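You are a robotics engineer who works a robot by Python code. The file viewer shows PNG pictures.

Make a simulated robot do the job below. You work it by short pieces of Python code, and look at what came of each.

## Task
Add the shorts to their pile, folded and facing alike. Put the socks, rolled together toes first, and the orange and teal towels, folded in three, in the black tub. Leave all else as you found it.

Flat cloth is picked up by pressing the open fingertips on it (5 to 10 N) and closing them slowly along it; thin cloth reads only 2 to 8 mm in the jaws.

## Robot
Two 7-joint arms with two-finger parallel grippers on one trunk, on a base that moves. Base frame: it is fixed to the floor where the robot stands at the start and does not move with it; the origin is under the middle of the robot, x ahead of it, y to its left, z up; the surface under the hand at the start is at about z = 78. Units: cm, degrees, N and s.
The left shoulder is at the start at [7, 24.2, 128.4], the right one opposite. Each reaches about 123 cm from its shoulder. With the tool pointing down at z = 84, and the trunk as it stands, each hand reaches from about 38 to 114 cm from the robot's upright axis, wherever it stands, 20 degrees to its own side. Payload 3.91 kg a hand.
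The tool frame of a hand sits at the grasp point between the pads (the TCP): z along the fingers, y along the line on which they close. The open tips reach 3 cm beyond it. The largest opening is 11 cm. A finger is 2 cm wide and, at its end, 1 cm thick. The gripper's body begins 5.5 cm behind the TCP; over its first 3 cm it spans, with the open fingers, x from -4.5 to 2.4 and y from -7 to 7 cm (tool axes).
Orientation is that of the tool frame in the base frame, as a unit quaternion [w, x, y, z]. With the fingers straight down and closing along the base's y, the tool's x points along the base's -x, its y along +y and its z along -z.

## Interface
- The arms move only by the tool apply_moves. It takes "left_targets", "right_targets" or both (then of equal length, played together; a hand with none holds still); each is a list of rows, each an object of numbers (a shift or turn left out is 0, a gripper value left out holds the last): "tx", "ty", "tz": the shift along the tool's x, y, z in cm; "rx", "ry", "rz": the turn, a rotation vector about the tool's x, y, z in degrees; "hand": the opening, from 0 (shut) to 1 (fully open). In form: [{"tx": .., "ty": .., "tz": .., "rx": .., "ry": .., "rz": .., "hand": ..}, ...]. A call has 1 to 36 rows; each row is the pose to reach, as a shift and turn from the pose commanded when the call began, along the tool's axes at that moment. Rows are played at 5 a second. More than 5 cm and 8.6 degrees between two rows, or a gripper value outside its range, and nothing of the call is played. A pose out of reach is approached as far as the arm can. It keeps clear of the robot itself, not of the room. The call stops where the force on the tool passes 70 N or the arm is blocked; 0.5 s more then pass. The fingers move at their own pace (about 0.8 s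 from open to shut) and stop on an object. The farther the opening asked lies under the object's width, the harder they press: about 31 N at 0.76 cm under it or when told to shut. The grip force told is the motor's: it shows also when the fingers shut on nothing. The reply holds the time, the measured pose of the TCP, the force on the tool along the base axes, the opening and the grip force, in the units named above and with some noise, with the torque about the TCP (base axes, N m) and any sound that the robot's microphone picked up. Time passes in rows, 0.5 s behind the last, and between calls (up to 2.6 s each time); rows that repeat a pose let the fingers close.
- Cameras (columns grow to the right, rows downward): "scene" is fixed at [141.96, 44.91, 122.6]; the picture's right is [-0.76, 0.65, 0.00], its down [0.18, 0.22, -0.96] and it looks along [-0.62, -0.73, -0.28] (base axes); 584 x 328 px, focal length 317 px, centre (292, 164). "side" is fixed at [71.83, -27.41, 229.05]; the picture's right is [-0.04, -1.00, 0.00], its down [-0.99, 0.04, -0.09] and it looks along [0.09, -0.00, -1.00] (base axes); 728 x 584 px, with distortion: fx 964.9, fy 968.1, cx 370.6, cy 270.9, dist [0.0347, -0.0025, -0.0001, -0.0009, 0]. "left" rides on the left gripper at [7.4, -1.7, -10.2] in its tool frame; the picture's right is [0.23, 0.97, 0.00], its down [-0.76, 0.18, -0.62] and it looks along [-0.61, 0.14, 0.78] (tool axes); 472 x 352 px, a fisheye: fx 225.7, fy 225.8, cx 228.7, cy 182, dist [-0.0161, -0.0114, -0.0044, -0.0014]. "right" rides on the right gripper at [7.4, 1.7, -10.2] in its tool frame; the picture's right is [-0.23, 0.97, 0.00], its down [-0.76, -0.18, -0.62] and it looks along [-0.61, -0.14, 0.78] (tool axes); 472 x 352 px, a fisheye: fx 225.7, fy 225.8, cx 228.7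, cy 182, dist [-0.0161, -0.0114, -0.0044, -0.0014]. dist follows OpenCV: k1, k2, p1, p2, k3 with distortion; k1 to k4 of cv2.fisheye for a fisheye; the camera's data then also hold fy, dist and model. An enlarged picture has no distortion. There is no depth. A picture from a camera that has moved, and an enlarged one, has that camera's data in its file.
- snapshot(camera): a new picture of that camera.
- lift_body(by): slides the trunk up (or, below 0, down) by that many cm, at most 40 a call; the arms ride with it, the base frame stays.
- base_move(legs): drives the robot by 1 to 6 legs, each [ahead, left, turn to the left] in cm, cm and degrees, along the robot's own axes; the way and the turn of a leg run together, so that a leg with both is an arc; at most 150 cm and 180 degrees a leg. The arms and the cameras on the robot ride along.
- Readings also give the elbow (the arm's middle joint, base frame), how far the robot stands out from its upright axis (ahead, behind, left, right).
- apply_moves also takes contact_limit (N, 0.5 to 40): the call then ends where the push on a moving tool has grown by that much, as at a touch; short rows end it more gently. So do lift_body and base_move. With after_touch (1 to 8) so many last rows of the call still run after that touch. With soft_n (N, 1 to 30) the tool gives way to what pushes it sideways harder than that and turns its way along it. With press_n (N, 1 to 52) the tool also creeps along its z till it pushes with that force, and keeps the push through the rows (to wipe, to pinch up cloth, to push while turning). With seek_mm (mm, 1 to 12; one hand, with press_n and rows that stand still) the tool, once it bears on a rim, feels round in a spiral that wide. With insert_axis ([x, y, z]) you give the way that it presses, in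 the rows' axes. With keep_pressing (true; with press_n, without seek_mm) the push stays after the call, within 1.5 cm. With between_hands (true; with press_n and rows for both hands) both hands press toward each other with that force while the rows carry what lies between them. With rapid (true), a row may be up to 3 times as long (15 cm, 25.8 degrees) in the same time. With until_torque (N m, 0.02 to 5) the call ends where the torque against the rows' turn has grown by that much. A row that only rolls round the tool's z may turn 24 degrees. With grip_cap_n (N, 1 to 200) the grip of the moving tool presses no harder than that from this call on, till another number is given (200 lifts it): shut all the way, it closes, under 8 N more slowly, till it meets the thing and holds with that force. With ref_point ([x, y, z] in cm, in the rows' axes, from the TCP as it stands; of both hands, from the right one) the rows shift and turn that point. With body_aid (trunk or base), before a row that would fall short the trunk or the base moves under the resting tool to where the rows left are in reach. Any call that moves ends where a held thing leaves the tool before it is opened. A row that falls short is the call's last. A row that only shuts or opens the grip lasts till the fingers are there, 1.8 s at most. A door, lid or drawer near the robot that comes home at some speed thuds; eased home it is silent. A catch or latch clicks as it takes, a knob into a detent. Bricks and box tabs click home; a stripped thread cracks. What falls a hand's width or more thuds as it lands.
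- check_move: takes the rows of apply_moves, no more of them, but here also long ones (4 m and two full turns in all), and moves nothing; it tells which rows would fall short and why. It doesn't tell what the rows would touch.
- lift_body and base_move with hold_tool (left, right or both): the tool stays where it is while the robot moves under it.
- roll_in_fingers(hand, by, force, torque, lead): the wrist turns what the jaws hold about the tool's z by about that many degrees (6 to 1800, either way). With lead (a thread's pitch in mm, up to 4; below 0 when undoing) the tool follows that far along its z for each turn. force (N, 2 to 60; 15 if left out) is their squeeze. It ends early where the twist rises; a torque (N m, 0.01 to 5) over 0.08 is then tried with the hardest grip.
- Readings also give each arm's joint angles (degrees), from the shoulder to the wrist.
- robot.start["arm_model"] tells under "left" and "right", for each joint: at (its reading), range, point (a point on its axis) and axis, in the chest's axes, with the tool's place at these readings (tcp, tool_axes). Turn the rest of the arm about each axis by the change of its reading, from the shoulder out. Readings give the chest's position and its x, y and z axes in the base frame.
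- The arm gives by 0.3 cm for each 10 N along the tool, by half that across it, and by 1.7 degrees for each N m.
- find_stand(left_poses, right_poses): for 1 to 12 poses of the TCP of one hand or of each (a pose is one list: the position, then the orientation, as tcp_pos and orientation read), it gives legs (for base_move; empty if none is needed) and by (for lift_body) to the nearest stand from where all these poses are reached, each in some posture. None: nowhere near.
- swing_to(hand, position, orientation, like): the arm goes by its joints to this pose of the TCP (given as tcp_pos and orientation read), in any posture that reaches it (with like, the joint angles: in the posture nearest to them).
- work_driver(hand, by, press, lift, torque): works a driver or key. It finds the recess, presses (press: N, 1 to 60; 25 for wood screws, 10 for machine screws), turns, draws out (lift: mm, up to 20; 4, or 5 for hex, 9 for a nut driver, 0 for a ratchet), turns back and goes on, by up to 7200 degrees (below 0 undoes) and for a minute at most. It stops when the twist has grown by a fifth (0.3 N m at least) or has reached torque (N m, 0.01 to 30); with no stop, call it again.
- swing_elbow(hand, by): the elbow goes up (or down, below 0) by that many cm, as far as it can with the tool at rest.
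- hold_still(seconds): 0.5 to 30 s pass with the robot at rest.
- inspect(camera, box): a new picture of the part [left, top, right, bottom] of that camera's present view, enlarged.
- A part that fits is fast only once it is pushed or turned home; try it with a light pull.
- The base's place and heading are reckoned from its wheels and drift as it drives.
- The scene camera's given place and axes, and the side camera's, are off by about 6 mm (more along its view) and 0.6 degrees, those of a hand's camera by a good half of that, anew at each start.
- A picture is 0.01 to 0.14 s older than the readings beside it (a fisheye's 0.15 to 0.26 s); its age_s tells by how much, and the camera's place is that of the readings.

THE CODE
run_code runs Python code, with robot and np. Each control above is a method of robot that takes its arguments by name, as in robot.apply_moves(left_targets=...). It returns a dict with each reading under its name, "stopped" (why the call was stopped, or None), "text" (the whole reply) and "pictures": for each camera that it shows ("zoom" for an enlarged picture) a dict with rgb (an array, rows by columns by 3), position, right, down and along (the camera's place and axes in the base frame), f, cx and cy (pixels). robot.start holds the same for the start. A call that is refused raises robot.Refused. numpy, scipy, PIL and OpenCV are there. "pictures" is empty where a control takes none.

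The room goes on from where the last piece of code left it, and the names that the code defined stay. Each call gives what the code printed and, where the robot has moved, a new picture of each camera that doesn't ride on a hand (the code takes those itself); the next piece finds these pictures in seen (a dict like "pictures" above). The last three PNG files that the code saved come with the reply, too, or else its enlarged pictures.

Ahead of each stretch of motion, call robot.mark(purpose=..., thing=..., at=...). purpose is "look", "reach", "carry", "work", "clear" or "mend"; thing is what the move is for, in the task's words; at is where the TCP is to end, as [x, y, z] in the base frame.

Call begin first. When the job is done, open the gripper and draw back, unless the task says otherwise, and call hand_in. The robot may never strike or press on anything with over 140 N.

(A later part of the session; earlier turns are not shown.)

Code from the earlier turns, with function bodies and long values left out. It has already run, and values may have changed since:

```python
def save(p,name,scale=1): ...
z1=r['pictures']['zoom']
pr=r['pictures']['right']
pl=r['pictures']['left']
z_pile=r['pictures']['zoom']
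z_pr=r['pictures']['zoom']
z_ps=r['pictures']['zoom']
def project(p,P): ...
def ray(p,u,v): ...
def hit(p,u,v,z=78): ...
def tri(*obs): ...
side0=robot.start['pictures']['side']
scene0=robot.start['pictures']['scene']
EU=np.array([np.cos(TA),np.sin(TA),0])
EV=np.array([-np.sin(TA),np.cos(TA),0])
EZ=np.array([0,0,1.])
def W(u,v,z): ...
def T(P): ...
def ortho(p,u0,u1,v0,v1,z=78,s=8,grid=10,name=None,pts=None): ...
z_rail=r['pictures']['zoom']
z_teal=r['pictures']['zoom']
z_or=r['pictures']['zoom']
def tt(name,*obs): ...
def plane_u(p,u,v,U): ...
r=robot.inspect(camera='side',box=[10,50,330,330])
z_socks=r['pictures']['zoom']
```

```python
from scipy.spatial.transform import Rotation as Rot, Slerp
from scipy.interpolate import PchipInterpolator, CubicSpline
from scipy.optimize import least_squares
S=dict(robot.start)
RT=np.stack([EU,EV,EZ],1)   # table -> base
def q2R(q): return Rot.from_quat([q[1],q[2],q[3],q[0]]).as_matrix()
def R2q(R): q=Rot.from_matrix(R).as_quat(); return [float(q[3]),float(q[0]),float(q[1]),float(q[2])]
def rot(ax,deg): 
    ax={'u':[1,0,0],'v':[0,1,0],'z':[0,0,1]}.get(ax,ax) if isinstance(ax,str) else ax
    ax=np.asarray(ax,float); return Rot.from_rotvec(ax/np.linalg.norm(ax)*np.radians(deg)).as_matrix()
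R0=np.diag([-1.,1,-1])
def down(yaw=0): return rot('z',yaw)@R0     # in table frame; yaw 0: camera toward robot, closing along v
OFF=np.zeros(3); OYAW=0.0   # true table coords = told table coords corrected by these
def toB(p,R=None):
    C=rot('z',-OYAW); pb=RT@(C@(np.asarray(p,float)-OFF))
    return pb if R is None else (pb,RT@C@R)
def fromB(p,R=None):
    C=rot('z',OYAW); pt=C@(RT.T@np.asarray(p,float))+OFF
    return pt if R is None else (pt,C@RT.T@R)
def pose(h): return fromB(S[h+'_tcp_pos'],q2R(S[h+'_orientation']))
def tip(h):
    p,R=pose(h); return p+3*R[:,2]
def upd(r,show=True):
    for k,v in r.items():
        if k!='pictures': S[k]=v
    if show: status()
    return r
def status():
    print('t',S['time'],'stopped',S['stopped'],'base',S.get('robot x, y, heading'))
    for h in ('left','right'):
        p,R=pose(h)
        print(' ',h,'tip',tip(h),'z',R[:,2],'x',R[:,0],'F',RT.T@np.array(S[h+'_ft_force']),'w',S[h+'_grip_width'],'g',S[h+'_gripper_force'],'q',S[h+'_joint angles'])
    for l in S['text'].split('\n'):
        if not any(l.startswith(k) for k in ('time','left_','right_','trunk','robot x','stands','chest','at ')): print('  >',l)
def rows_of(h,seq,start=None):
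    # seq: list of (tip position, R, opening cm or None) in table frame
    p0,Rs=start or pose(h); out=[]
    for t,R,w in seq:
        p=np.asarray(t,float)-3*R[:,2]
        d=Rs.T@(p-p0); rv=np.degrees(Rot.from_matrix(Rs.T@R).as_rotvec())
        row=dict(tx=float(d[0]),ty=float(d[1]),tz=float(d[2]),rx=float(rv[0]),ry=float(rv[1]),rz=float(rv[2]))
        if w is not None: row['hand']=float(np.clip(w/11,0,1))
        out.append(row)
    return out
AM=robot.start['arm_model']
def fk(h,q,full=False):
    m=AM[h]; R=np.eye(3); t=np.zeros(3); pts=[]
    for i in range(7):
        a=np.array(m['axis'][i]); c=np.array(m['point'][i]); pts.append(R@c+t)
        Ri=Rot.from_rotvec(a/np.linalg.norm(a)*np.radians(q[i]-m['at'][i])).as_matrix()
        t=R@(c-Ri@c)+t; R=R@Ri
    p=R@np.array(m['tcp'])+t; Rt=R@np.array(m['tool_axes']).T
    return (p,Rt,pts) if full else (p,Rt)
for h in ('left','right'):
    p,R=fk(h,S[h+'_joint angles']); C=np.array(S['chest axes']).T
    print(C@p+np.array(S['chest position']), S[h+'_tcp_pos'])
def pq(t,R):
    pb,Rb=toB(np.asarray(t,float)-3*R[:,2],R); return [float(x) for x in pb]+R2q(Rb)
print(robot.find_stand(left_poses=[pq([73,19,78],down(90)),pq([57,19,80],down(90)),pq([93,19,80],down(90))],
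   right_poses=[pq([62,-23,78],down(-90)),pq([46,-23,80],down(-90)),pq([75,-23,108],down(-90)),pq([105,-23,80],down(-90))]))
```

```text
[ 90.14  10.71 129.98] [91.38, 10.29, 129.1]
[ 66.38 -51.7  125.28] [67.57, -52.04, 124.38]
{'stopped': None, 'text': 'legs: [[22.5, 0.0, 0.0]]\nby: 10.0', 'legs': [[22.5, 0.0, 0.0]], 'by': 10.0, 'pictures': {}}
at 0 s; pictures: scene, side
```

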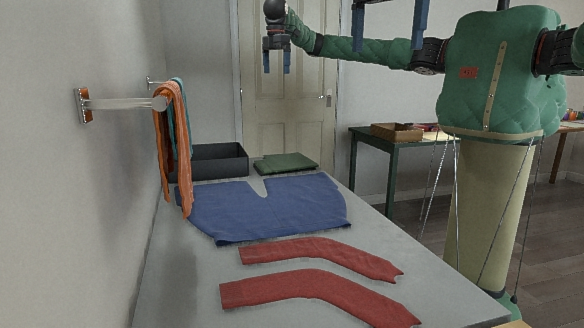

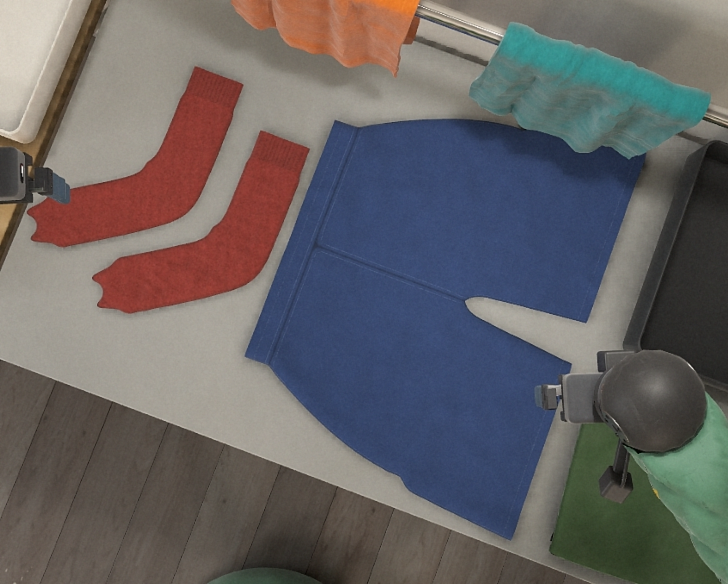

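```python
def chest_of(stand):
    u,v,hd,z=stand; C=rot('z',hd); return np.array([u,v,z])+C@np.array([1.9,-0.3,0]), C@rot('v',0.9)
def ik(h,t,R,q0,stand,wreg=0.02):
    c,C=chest_of(stand); p=np.asarray(t,float)-3*R[:,2]
    pc=C.T@(p-c); Rc=C.T@R
    rg=np.array(AM[h]['range']); q0=np.clip(np.array(q0,float),rg[:,0]+2.1,rg[:,1]-2.1); mid=rg.mean(1); half=(rg[:,1]-rg[:,0])/2
    def f(q):
        pp,RR=fk(h,q)
        return np.r_[pp-pc,np.degrees(Rot.from_matrix(RR@Rc.T).as_rotvec())*0.5,wreg*(q-q0),0.5*((q-mid)/half)**5]
    s=least_squares(f,q0,bounds=(rg[:,0]+2,rg[:,1]-2),max_nfev=40)
    e=f(s.x); _,_,pts=fk(h,s.x,True)
    return s.x,np.linalg.norm(e[:3]),np.linalg.norm(e[3:6])*2,C@pts[3]+c
def sim(h,seq,stand,q0=None,every=1):
    q=q0 if q0 is not None else S[h+'_joint angles']
    for i,s in enumerate(seq):
        for _ in range(2): q,ep,er,el=ik(h,s[0],s[1],q,stand)
        if i%every==0 or i==len(seq)-1 or ep>0.5: print(h,i,np.round(s[0]),np.round(q),'err %.1f %.1f'%(ep,er),'elbow',np.round(el))
    return q
for st in [(4,-3,0,128.3)]:
    sim('left',[([90,30,110],down(50)),([73,19,78],down(90)),([57,19,80],rot('v',-20)@down(90)),([75,19,98],down(90)),([93,19,80],rot('v',20)@down(90))],st)
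    sim('right',[([75,-23,110],down(-50)),([62,-23,78],down(-90)),([46,-23,80],rot('v',-20)@down(-90)),([75,-23,108],down(-90)),([105,-23,80],rot('v',15)@down(-90))],st)
print((rot('v',20)@down(90))[:,2])
```

```text
left 0 [ 90  30 110] [ 98.  49. -97.  90. -85.  89. -89.] err 0.0 0.0 elbow [ 50.  60. 133.]
left 1 [73 19 78] [  74.   48. -101.  107. -108.   72.  -27.] err 0.0 0.0 elbow [ 49.  59. 117.]
left 2 [57 19 80] [  65.   59. -102.  135. -144.   74.   -4.] err 0.0 0.0 elbow [ 39.  66. 114.]
left 3 [75 19 98] [ 81.  51. -87. 113. -98.  88. -28.] err 0.0 0.0 elbow [ 48.  61. 122.]
left 4 [93 19 80] [ 73.  28. -90.  62. -89.  92. -56.] err 0.0 0.0 elbow [ 59.  44. 113.]
right 0 [ 75 -23 110] [ 105.   49. -104.  113.  -82.   83.  -67.] err 0.0 0.0 elbow [ 49. -65. 137.]
right 1 [ 62 -23  78] [  77.   51. -110.  121. -114.   69.  -14.] err 0.0 0.0 elbow [ 47. -67. 119.]
right 2 [ 46 -23  80] [  65.   57. -112.  142. -153.   79.    7.] err 2.1 1.3 elbow [ 40. -71. 113.]
right 3 [ 75 -23 108] [ 88.  50. -86. 113. -90.  93. -26.] err 0.0 0.0 elbow [ 49. -66. 127.]
right 4 [105 -23  80] [ 75.  11. -90.  28. -90.  90. -73.] err 0.0 0.0 elbow [ 64. -34. 114.]
[-0.34  0.   -0.94]
at 0 s; pictures: none, as the robot has not moved
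```

```python
robot.mark(purpose='reach',thing='shorts',at=[float(x) for x in toB([61.5,-23,81])])
r=upd(robot.base_move(legs=[[2.5,-3,-23.1]]))
print(r['text'])
```

```text
t 2.2 stopped None base [2.1, -3.38, -23.2]
  left tip [ 94.37   8.23 126.08] z [-0.  0. -1.] x [-1.   -0.01  0.  ] F [-0.14 -0.17  0.1 ] w 10.98 g 0.0 q [104.3, 27.3, -90.6, 76.0, -79.3, 98.5, -130.5]
  right tip [ 70.81 -54.2  121.35] z [-0.  0. -1.] x [-1. -0.  0.] F [-0.08  0.18  0.1 ] w 10.98 g 0.0 q [115.0, 75.0, -101.7, 108.1, -80.3, 99.6, -146.7]
time: 2.2
left_tcp_pos: [89.87, -29.94, 129.08]
left_orientation: [0.0, 0.2, 0.98, 0.002]
left_ft_force: [-0.2, -0.1, 0.1]
left_moment: [0.02, -0.03, 0.0]
left_grip_width: 10.98
left_gripper_force: 0.0
left_joint angles: [104.3, 27.3, -90.6, 76.0, -79.3, 98.5, -130.5]
left_elbow: [70.6, 16.9, 140.6]
right_tcp_pos: [43.47, -77.87, 124.35]
right_orientation: [-0.001, 0.201, 0.98, 0.001]
right_ft_force: [0.0, 0.2, 0.1]
right_moment: [-0.03, 0.0, 0.0]
right_grip_width: 10.98
right_gripper_force: 0.0
right_joint angles: [115.0, 75.0, -101.7, 108.1, -80.3, 99.6, -146.7]
right_elbow: [-6.5, -82.0, 135.1]
trunk travel left (down, up): [-72.9, 21.1]
robot x, y, heading: [2.1, -3.38, -23.2]
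stands out: [97.0, 27.0, 54.0, 84.0]
chest position: [2.8, -4.3, 128.3]
chest axes: [[0.9193, -0.3933, -0.0097], [0.3934, 0.9194, 0.0034], [0.0076, -0.007, 0.9999]]
at 2 s; pictures: scene, side
```

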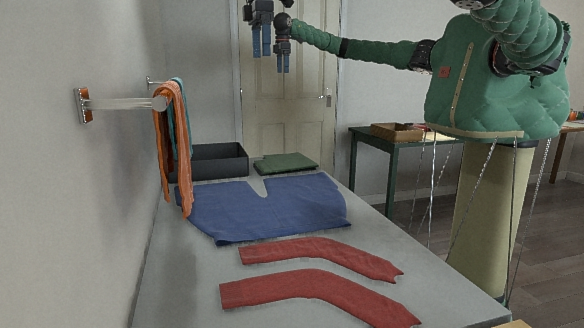

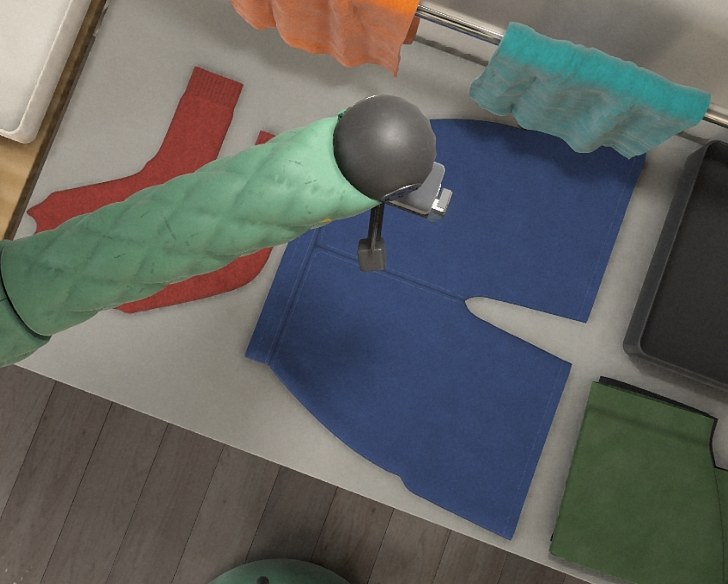

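```python
side1=seen['side']; scene1=seen['scene']
pr1=robot.snapshot(camera='right')['pictures']['right']
ortho(pr1,50,130,-75,5,z=81,s=10,name='o1.png')
def make_path(keys,step=4.0,rstep=7.5,n=None,ease=True,smooth=True,starts=None):
    # keys: {hand:[(tip,R,w),...]} same number for each hand; start pose is prepended
    full={}
    for h,ks in keys.items():
        if starts and h in starts: k0=starts[h]
        else: k0=(tip(h),pose(h)[1],None)
        full[h]=[k0]+[(np.asarray(k[0],float),k[1],k[2] if len(k)>2 else None) for k in ks]
    m=len(next(iter(full.values())))
    d=np.zeros(m-1)
    for h,ks in full.items():
        for i in range(m-1):
            dd=np.linalg.norm((ks[i+1][0]-3*ks[i+1][1][:,2])-(ks[i][0]-3*ks[i][1][:,2]))/step
            dr=np.degrees(Rot.from_matrix(ks[i][1].T@ks[i+1][1]).magnitude())/rstep
            d[i]=max(d[i],dd,dr,0.2)
    t=np.r_[0,np.cumsum(d)]; fun={}
    for h,ks in full.items():
        P=np.array([k[0] for k in ks]); 
        fp=PchipInterpolator(t,P) if (smooth and m>2) else (lambda s,P=P: np.stack([np.interp(s,t,P[:,j]) for j in range(3)],-1))
        fr=Slerp(t,Rot.from_matrix(np.array([k[1] for k in ks])))
        ws=[k[2] for k in ks]; fw=None
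        if any(w is not None for w in ws):
            ws[0]=ws[0] if ws[0] is not None else CW[h]
            for i in range(1,m): ws[i]=ws[i] if ws[i] is not None else ws[i-1]
            fw=(lambda s,ws=ws: np.interp(s,t,ws))
        fun[h]=(fp,fr,fw)
    N=n or max(2,int(np.ceil(t[-1]))+(2 if ease else 0))
    while True:
        w=np.ones(N)
        if ease and N>=5: w[0]=w[-1]=0.35; w[1]=w[-2]=0.75
        s=np.clip(np.cumsum(w)/w.sum()*t[-1],0,t[-1]); out={}; ok=True
        for h,(fp,fr,fw) in fun.items():
            P=fp(s); Rs=fr(s).as_matrix(); ws=fw(s) if fw else [None]*N
            out[h]=[(P[i],Rs[i],ws[i]) for i in range(N)]
            sq=[full[h][0]]+out[h]
            for i in range(N):
                if np.linalg.norm((sq[i+1][0]-3*sq[i+1][1][:,2])-(sq[i][0]-3*sq[i][1][:,2]))>4.85 or np.degrees(Rot.from_matrix(sq[i][1].T@sq[i+1][1]).magnitude())>max(8.4,rstep+0.5): ok=False
        if ok: return out
        N+=1
CW={'left':11.,'right':11.}
def play(seqs,check=False,show=True,**kw):
    N=len(next(iter(seqs.values())))
    if check:
        idx=np.unique(np.round(np.linspace(0,N-1,min(N,36))).astype(int))
        r=robot.check_move(**{h+'_targets':rows_of(h,[s[i] for i in idx]) for h,s in seqs.items()}); print(r['text']); return r
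    nch=int(np.ceil(N/36)); b=np.round(np.linspace(0,N,nch+1)).astype(int)
    for c in range(nch):
        r=robot.apply_moves(**{h+'_targets':rows_of(h,s[b[c]:b[c+1]]) for h,s in seqs.items()},**kw)
        upd(r,show and (c==nch-1 or r['stopped'] is not None))
        for h,s in seqs.items():
            ws=[x[2] for x in s[b[c]:b[c+1]] if x[2] is not None]
            if ws: CW[h]=ws[-1]
        if r['stopped']: break
    return r
def go(left=None,right=None,check=False,step=4.0,rstep=7.5,n=None,ease=True,smooth=True,**kw):
    keys={h:k for h,k in (('left',left),('right',right)) if k}
    sq=make_path(keys,step,rstep,n,ease,smooth)
    if check: print('rows',len(next(iter(sq.values()))))
    return play(sq,check=check,**kw)
def mark(p,thing,t,R=None):
    R=down() if R is None else R
    robot.mark(purpose=p,thing=thing,at=[round(float(x),1) for x in toB(np.asarray(t,float)-3*R[:,2])])
def snap(c,name=None,scale=2):
    p=robot.snapshot(camera=c)['pictures'][c]
    if name: save(p,name,scale)
    return p
L=[([72.5,20,84],down(90),5)]; Rr=[([61.5,-23,84],down(-90),5)]
go(L,Rr,check=True)
mark('reach','shorts',[61.5,-23,78.5])
r=go(L,Rr)
pl=snap('left','l.png'); pr=snap('right','r.png')
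```

```text
rows 15
every row is in reach
t 6.6 stopped None base [2.11, -3.36, -23.1]
  left tip [72.35 20.09 84.17] z [-0.01 -0.   -1.  ] x [-0. -1.  0.] F [-0.24 -0.21 -0.2 ] w 4.9 g 0.1 q [82.6, 49.6, -105.0, 110.9, -102.4, 72.5, -26.5]
  right tip [ 61.38 -22.91  84.14] z [ 0. -0. -1.] x [ 0.  1. -0.] F [ 0.16 -0.37 -0.2 ] w 4.9 g 0.0 q [86.6, 52.5, -113.4, 125.0, -108.2, 70.2, -13.4]
  > left joints allow a turn about the tool's z of: [140.0, -200.0]
  > right joints allow a turn about the tool's z of: [190.0, -160.0]
at 7 s; pictures: scene, side, o1.png, l.png, r.png
```

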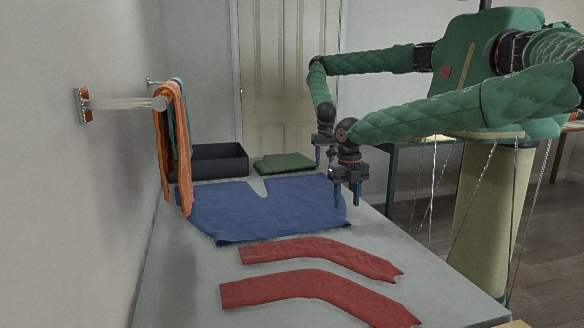

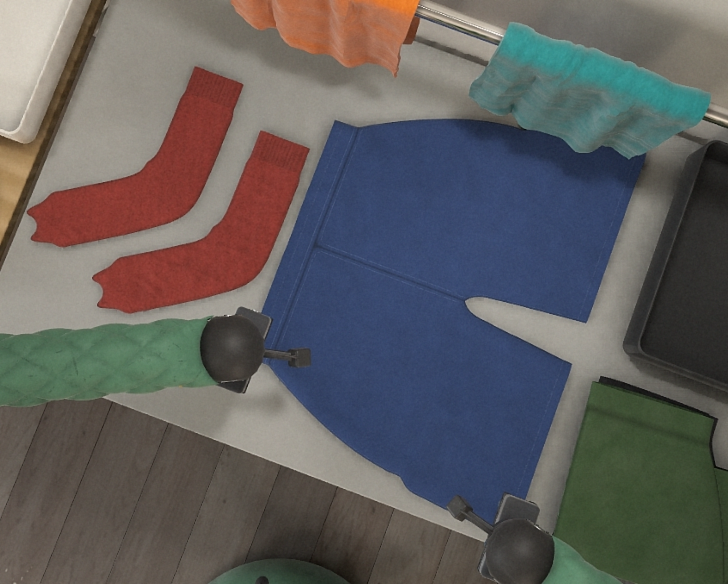

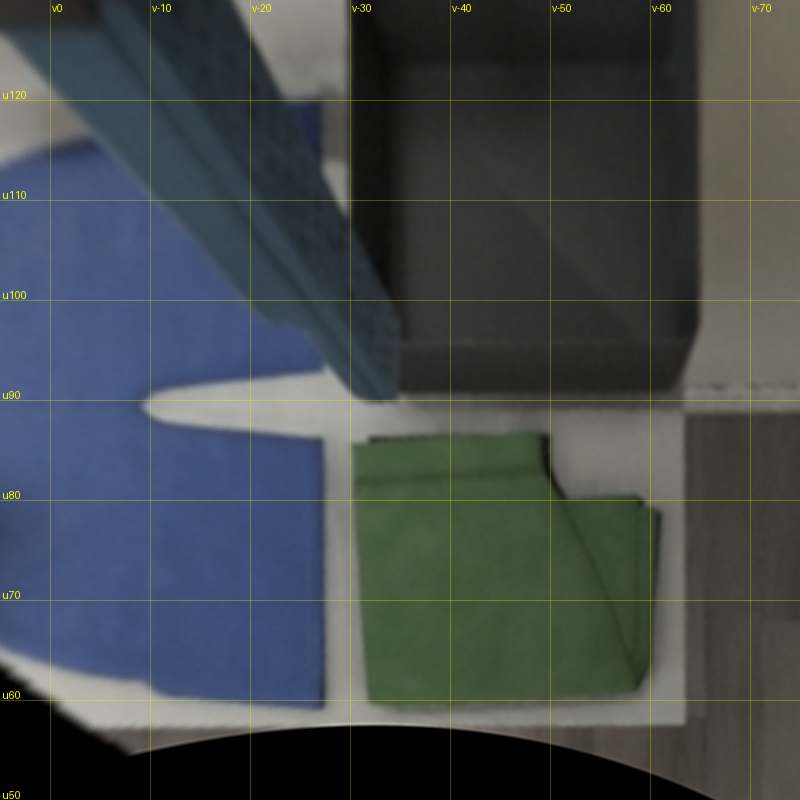

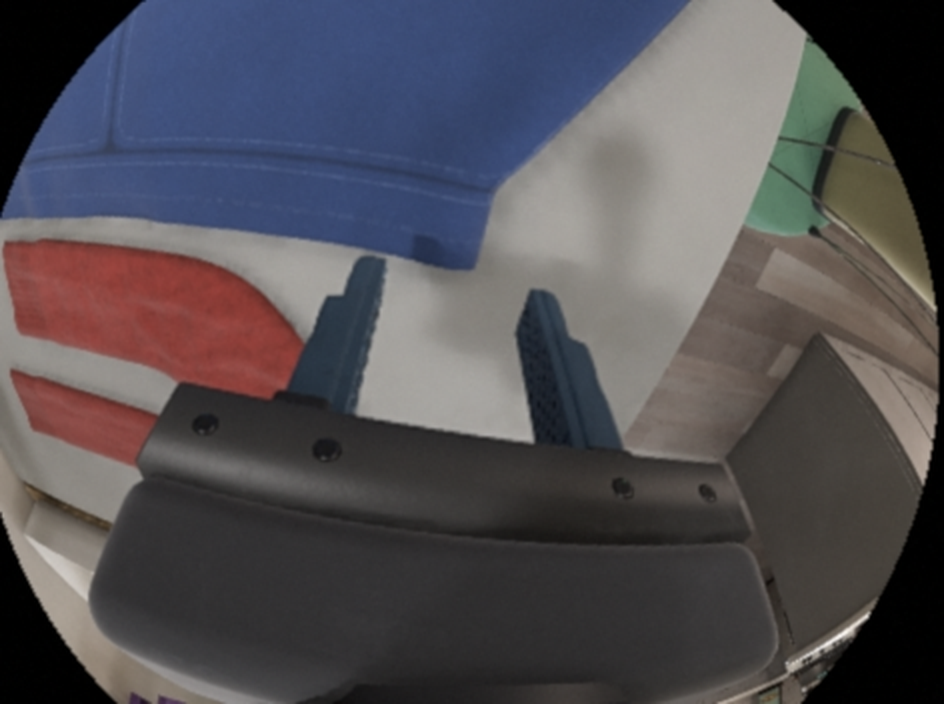

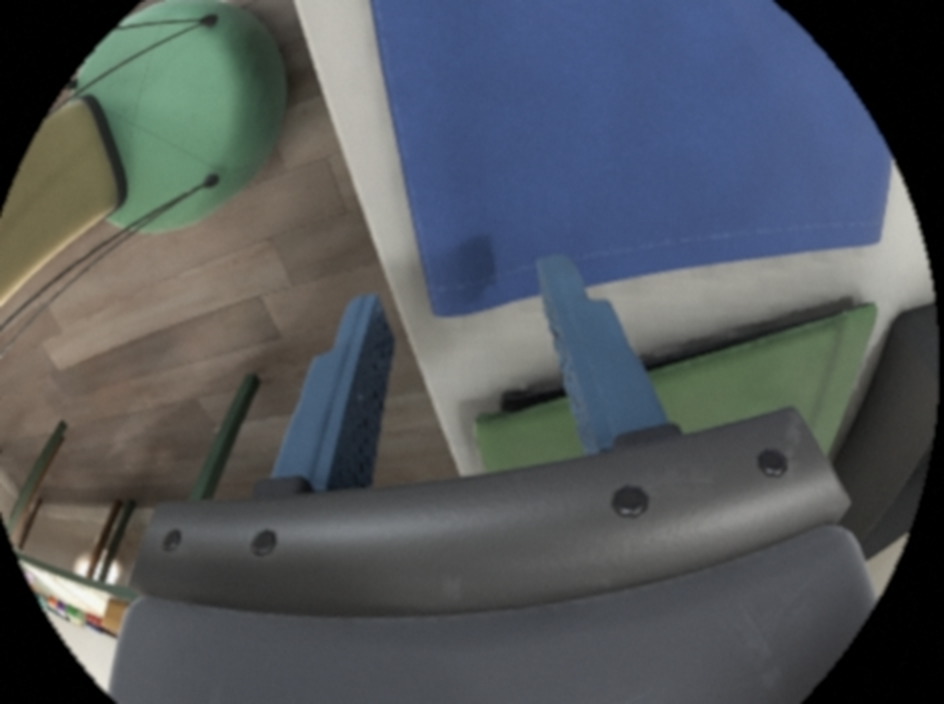

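```python
for z in (78,78.7):
    print(z,'waist corner',T(hit(pl,474/2,268/2,z)),'band',T(hit(pl,496/2,190/2,z)),'centre',T(hit(pl,112/2,152/2,z)))
    print(z,'hem corner',T(hit(pr,436/2,314/2,z)),'inner hem',T(hit(pr,880/2,241/2,z)),'table edge',T(hit(pr,400/2,310/2,78)))
X,e=tri((pl,474/2,268/2),(side0,246,355));print(T(X),e)
X,e=tri((pr,436/2,314/2),(side0,512,540));print(T(X),e)
for h,p in (('left',pl),('right',pr)):
    t=tip(h);R=pose(h)[1]
    print(h,[project(p,toB(t+s*2.45*R[:,1]))*2 for s in(-1,1)])
```

```text
78 waist corner [71.16 21.84 78.  ] band [71.16 17.84 78.  ] centre [91.17 18.02 78.  ]
78 hem corner [ 59.25 -27.17  78.  ] inner hem [ 89.23 -26.95  78.  ] table edge [ 57.54 -26.51  78.  ]
78.7 waist corner [71.27 21.52 78.7 ] band [71.26 17.66 78.7 ] centre [90.56 17.83 78.7 ]
78.7 hem corner [ 59.38 -26.75  78.7 ] inner hem [ 88.28 -26.53  78.7 ] table edge [ 57.54 -26.51  78.  ]
[70.99 21.97 77.65] [0.13, 0.13]
[ 59.57 -26.11  79.76] [0.01, 0.01]
left [array([386.96, 282.3 ]), array([528.  , 310.81])]
right [array([389.73, 309.71]), array([531.38, 280.93])]
at 7 s; pictures: none, as the robot has not moved
```

```python
mark('reach','shorts',[61.7,-23.8,78.3])
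r=go([([73.2,19.6,79.2],down(90))],[([61.7,-23.8,79.2],down(-90))],n=3)
def still(hs,n,w=None):
    return {h+'_targets':[({'hand':float(w[i]/11)} if w is not None else {'tz':0.0}) for i in range(n)] for h in hs}
def pinch(hs,w0,press=7,nwait=4,dw=0.5,**kw):
    ws=[w0]*nwait+list(np.arange(w0-dw,0.3,-dw))+[0,0]
    r=robot.apply_moves(**still(hs,len(ws),ws),press_n=press,**kw)
    for h in hs: CW[h]=0
    return upd(r)
r=upd(robot.apply_moves(**still(['left','right'],5),press_n=7))
pl=snap('left','l.png'); pr=snap('right','r.png')
```

```text
t 8.2 stopped None base [2.11, -3.36, -23.1]
  left tip [73.22 19.56 79.1 ] z [ 0.   -0.01 -1.  ] x [-0.   -1.    0.01] F [-0.03  0.32  0.2 ] w 4.9 g 0.0 q [79.1, 47.5, -105.9, 107.2, -105.4, 69.1, -26.7]
  right tip [ 61.69 -23.84  79.19] z [-0.01 -0.   -1.  ] x [ 0.  1. -0.] F [ 0.09  0.04 -0.1 ] w 4.9 g 0.1 q [83.3, 51.7, -115.3, 121.5, -110.9, 66.8, -14.6]
  > left joints allow a turn about the tool's z of: [140.0, -200.0]
  > right joints allow a turn about the tool's z of: [190.0, -160.0]
t 9.5 stopped None base [2.11, -3.37, -23.1]
  left tip [73.3  19.57 78.29] z [ 0.01 -0.   -1.  ] x [-0. -1.  0.] F [-0.54 -0.02  4.8 ] w 4.9 g 0.1 q [78.5, 47.2, -106.0, 106.6, -106.1, 68.5, -26.7]
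  right tip [ 61.7  -23.83  78.26] z [-0. -0. -1.] x [ 0.  1. -0.] F [ 0.32 -0.73  5.3 ] w 4.9 g 0.0 q [82.5, 51.4, -115.4, 120.8, -111.8, 66.3, -14.5]
  > left joints allow a turn about the tool's z of: [140.0, -200.0]
  > right joints allow a turn about the tool's z of: [190.0, -160.0]
at 9 s; pictures: scene, side, l.png, r.png
```

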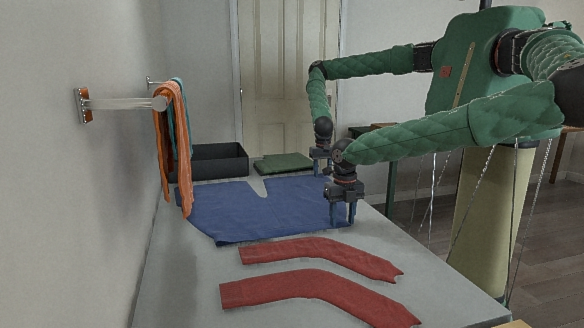

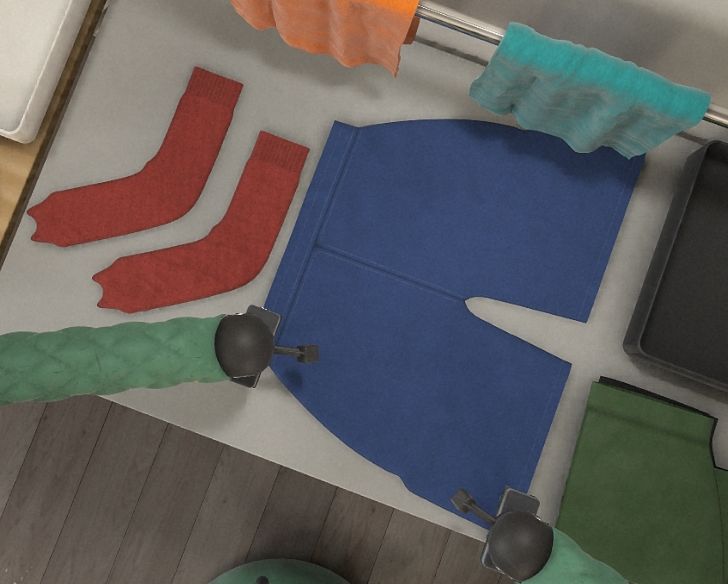

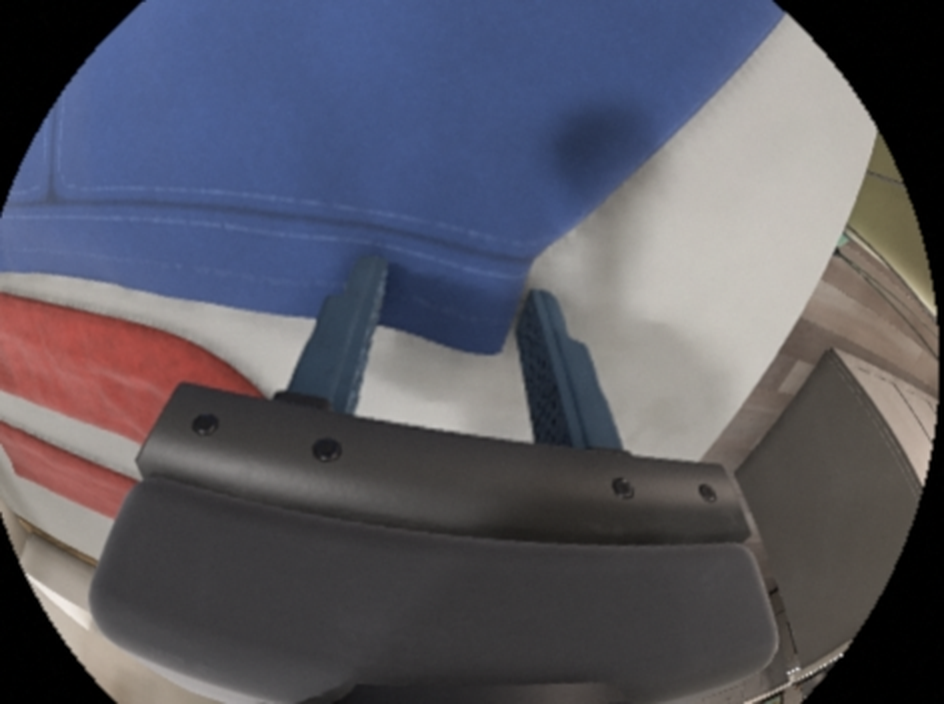

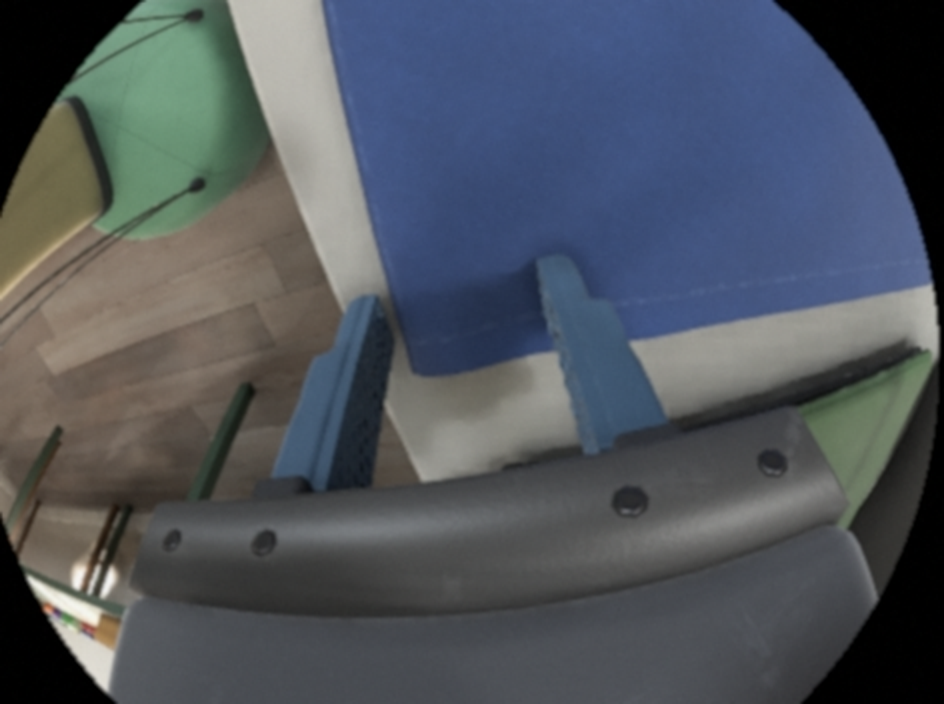

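```python
r=pinch(['left','right'],5,press=7,nwait=0)
pl=snap('left','l.png'); pr=snap('right','r.png')
r=robot.inspect(camera='scene',box=[300,160,400,235]); save(r['pictures']['zoom'],'z1.png',2)
```

```text
t 16.8 stopped None base [2.11, -3.37, -23.1]
  left tip [73.33 19.52 78.29] z [ 0.01 -0.   -1.  ] x [ 0. -1.  0.] F [ 0.83 -0.4   7.2 ] w 0.65 g 13.1 q [78.3, 47.2, -105.8, 106.6, -106.3, 68.5, -26.6]
  right tip [ 61.72 -23.83  78.37] z [ 0.  0. -1.] x [0. 1. 0.] F [ 0.28 -0.64  7.3 ] w 1.1 g 30.4 q [82.3, 51.6, -115.1, 121.0, -112.1, 66.1, -14.4]
  > left joints allow a turn about the tool's z of: [140.0, -200.0]
  > right joints allow a turn about the tool's z of: [190.0, -160.0]
at 17 s; pictures: scene, side, l.png, r.png, z1.png
```

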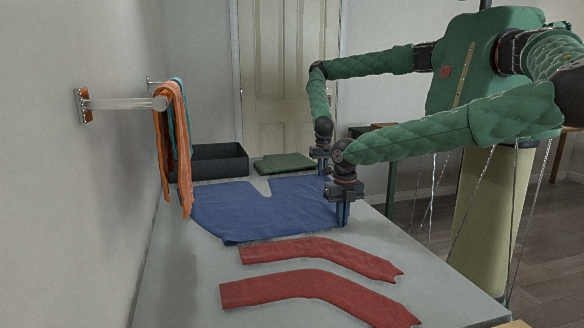

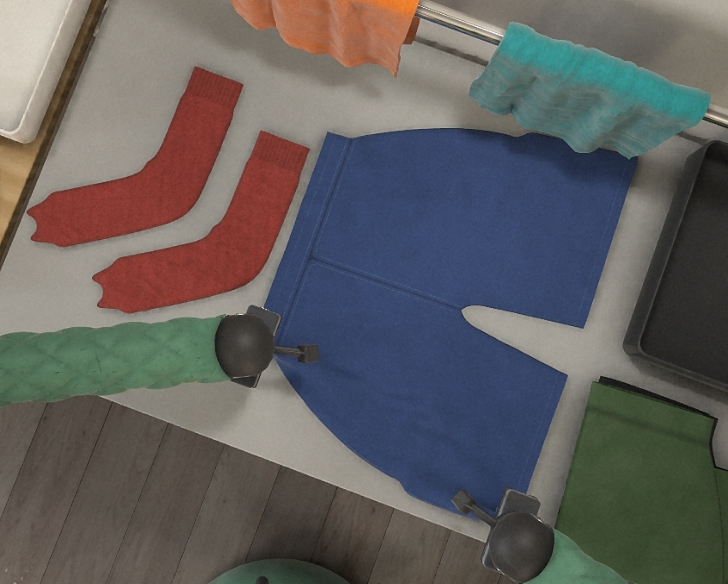

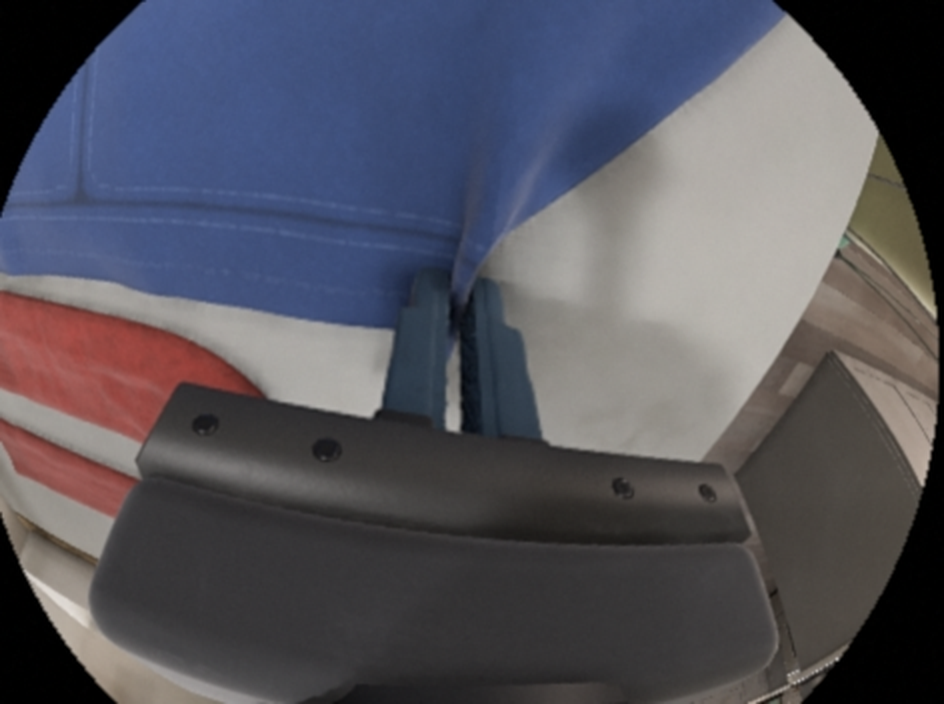

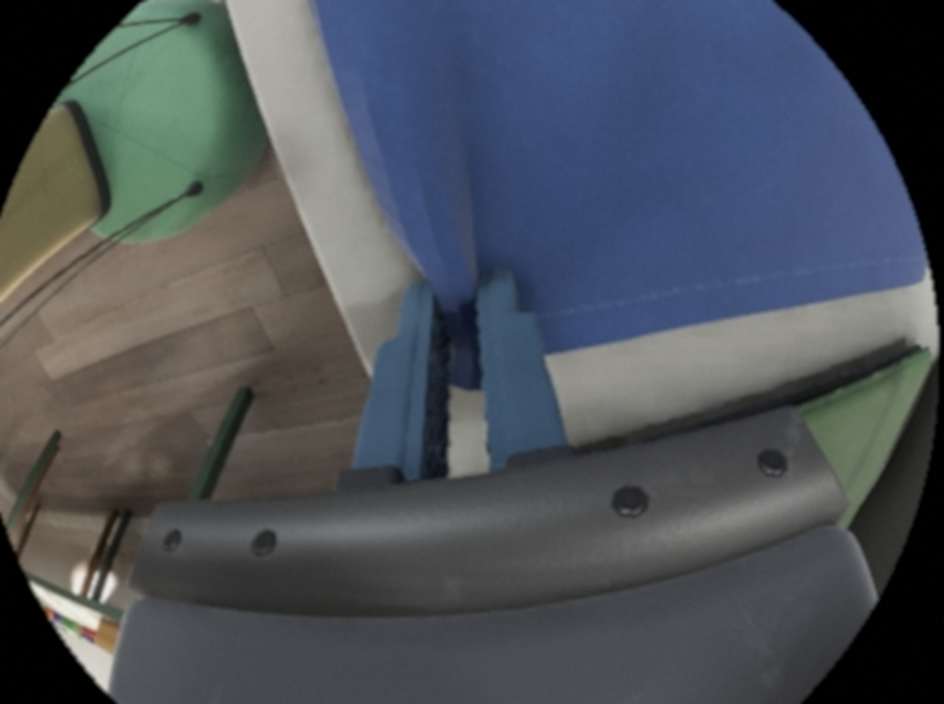

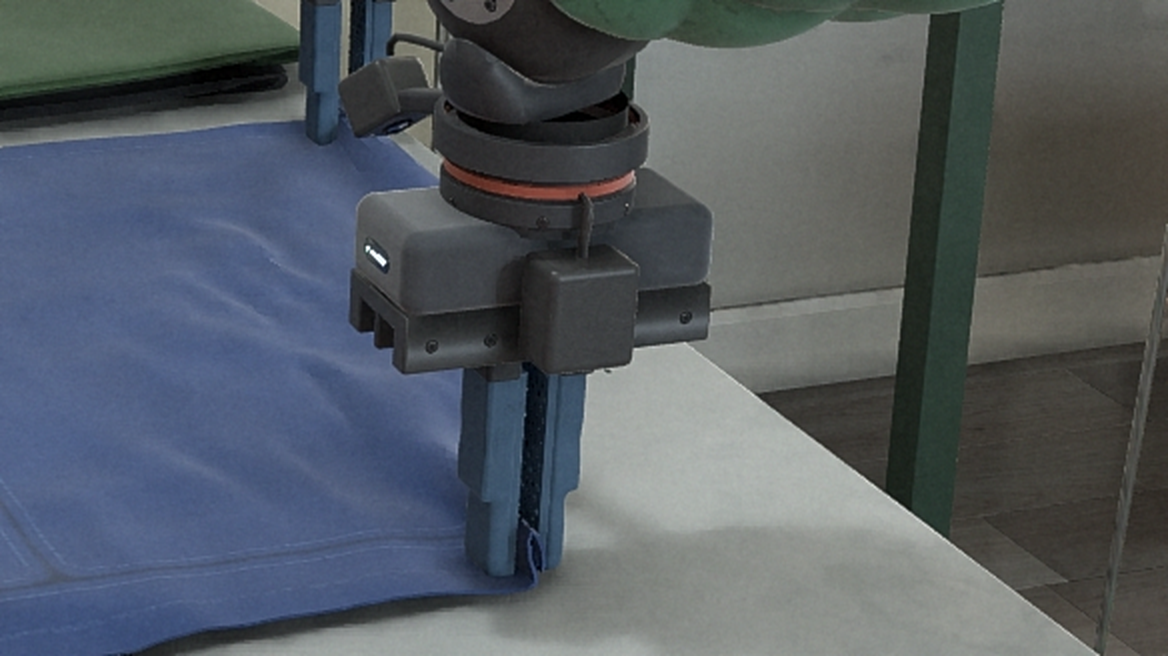

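```python
L=[([70,19.5,79.6],down(90)),([59.3,19.5,80],down(90))]; Rr=[([58.4,-23.8,79.6],down(-90)),([47.7,-23.8,80],down(-90))]
go(L+[([75,19.5,93],down(90)),([90,19.5,80],rot('v',30)@down(90))],Rr+[([75,-23.8,104],down(-90)),([101.5,-23.8,80],rot('v',22)@down(-90))],check=True)
mark('work','shorts',[47.7,-23.8,80])
r=go(L,Rr,step=2.2)
ortho(seen['side'] if False else snap('side'),45,130,-65,65,z=78.6,name='o1.png')
```

```text
rows 27
every row is in reach
t 19.1 stopped None base [2.11, -3.37, -23.1]
  left tip [59.25 19.59 79.85] z [-0.01  0.   -1.  ] x [-0. -1. -0.] F [ 0.54 -0.75 -0.5 ] w 0.65 g 12.1 q [77.4, 54.2, -108.3, 124.3, -113.3, 71.5, -15.0]
  right tip [ 47.66 -23.88  79.91] z [ 0. -0. -1.] x [-0.01  1.   -0.  ] F [ 0.76  0.76 -0.4 ] w 0.99 g 27.0 q [79.4, 57.0, -117.8, 137.1, -122.7, 70.8, -2.7]
  > left joints allow a turn about the tool's z of: [160.0, -190.0]
  > right joints allow a turn about the tool's z of: [180.0, -180.0]
at 19 s; pictures: scene, side, o1.png
```

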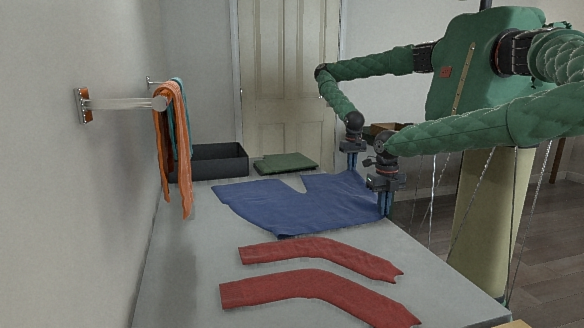

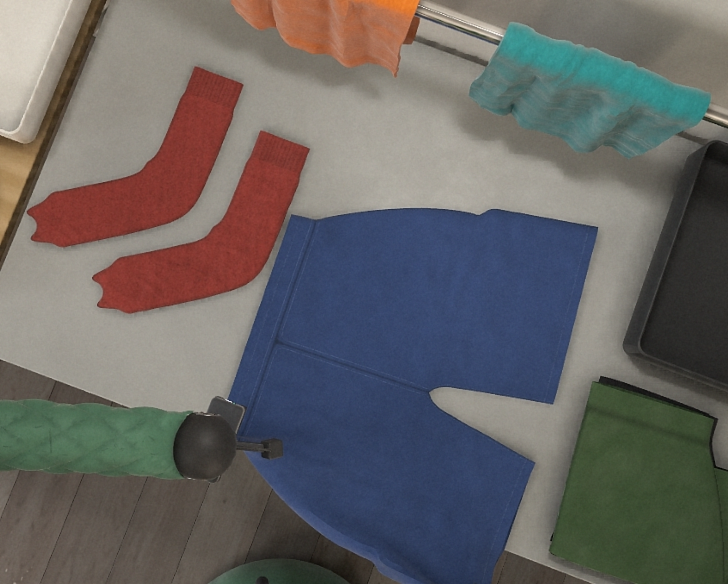

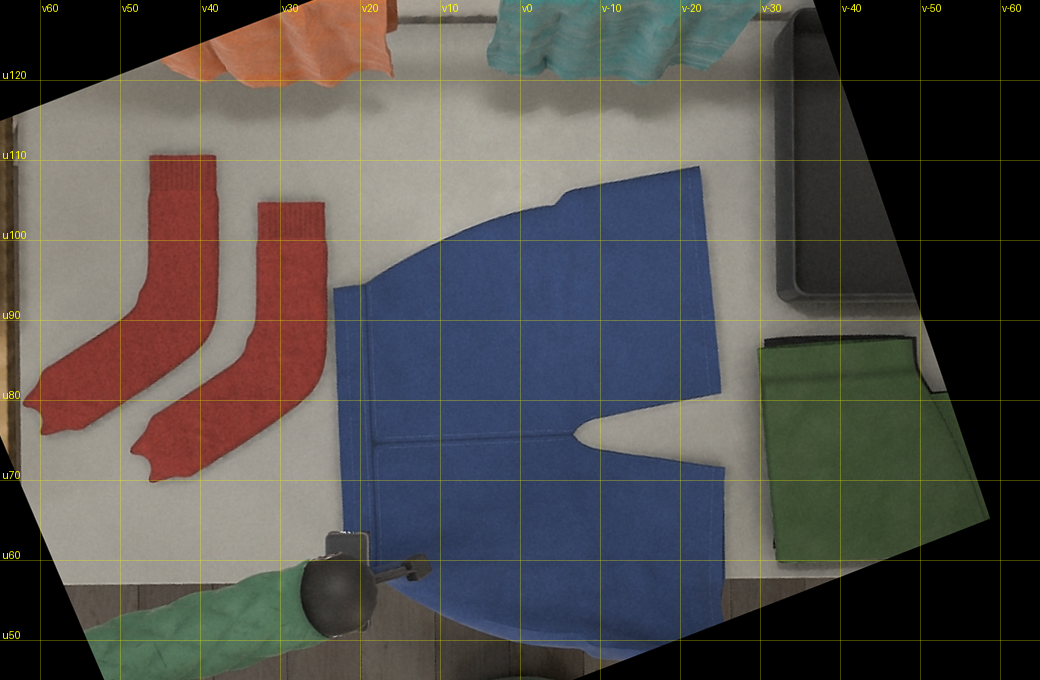

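```python
def fold_arc(p0,p1,H,ths,ex=1.5,mid=None):
    p0=np.asarray(p0,float);p1=np.asarray(p1,float); c=(p0+p1)/2 if mid is None else np.asarray(mid,float); out=[]
    for th in ths:
        a=np.radians(th); cs=np.cos(a); sn=np.sin(a); r=(abs(cs)**ex+abs(sn)**ex)**(-1/ex)
        e=p0 if cs>0 else p1
        out.append(c+(e-c)*abs(cs)*r+np.array([0,0,H*sn*r]))
    return out
ths=[20,45,70,90,110,130,150,165]
PL=fold_arc(tip('left'),[89,21.0,80.3],13,ths,ex=1.6,mid=[75,20.2,80])
PR=fold_arc(tip('right'),[103.8,-20.3,80.3],24.5,ths,ex=1.55,mid=[77.5,-22.8,80])
f=np.array(ths)/165
L=[(p,rot('v',35*max(0,(x-0.3)/0.7))@down(90+3*x)) for p,x in zip(PL,f)]
Rr=[(p,rot('v',20*max(0,(x-0.3)/0.7))@down(-90+5*x)) for p,x in zip(PR,f)]
for a,b in zip(PL,PR): print(a,b,np.linalg.norm(a-b))
go(L,Rr,check=True,step=3)
```

```text
[60.93 19.66 84.09] [ 51.1  -23.76  87.81] 44.67065154573207
[64.79 19.81 88.33] [ 58.42 -23.49  95.61] 44.36433124732908
[69.88 20.   91.56] [ 67.89 -23.15 101.65] 44.359768121762656
[75.  20.2 93. ] [ 77.5 -22.8 104.5] 44.58138625031752
[79.55 20.46 91.71] [ 85.97 -21.99 101.78] 44.1023576799529
[83.26 20.67 89.32] [ 92.81 -21.34  97.18] 43.79761209711633
[86.27 20.84 86.28] [ 98.41 -20.81  91.48] 43.70056227663055
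[88.03 20.94 83.52] [101.81 -20.49  86.34] 43.755505311915435
rows 27
every row is in reach
at 20 s; pictures: scene, side
```

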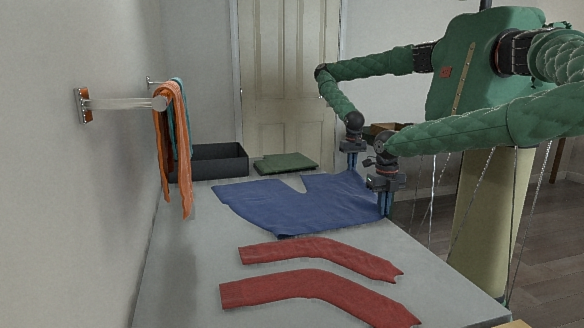

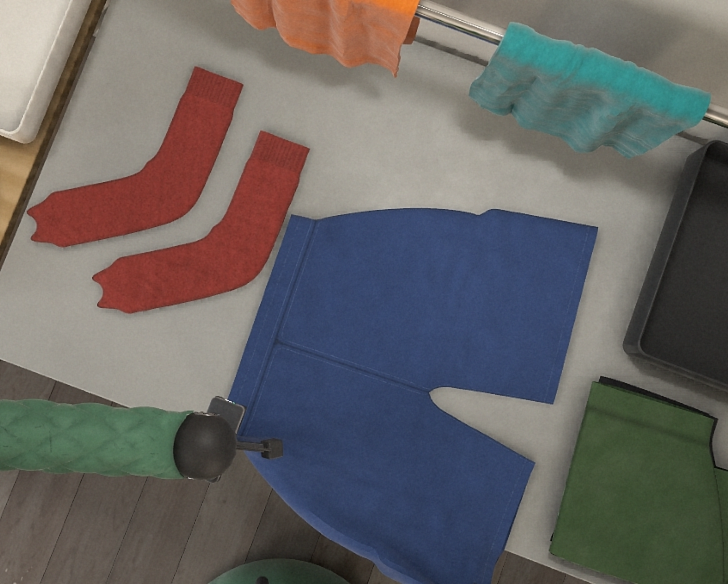

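```python
mark('work','shorts',[103.8,-20.3,80.3])
r=go(L,Rr,step=3)
pl=snap('left','l.png'); pr=snap('right','r.png')
r=robot.inspect(camera='scene',box=[190,130,370,245]); save(r['pictures']['zoom'],'z1.png',2)
```

```text
t 26.1 stopped None base [2.11, -3.36, -23.1]
  left tip [88.02 20.99 83.45] z [-0.57  0.   -0.82] x [ 0.04 -1.   -0.03] F [-1.6  -0.58 -1.3 ] w 0.61 g 11.2 q [79.3, 28.4, -100.7, 62.1, -72.3, 100.4, -54.0]
  right tip [101.92 -20.41  85.95] z [-0.34 -0.   -0.94] x [-0.08  1.    0.03] F [-0.14 -0.17 -0.4 ] w 0.99 g 26.5 q [82.6, 15.6, -103.3, 40.2, -74.8, 92.4, -70.9]
  > left joints allow a turn about the tool's z of: [110.0, -240.0]
  > right joints allow a turn about the tool's z of: [250.0, -90.0]
at 26 s; pictures: scene, side, l.png, r.png, z1.png
```

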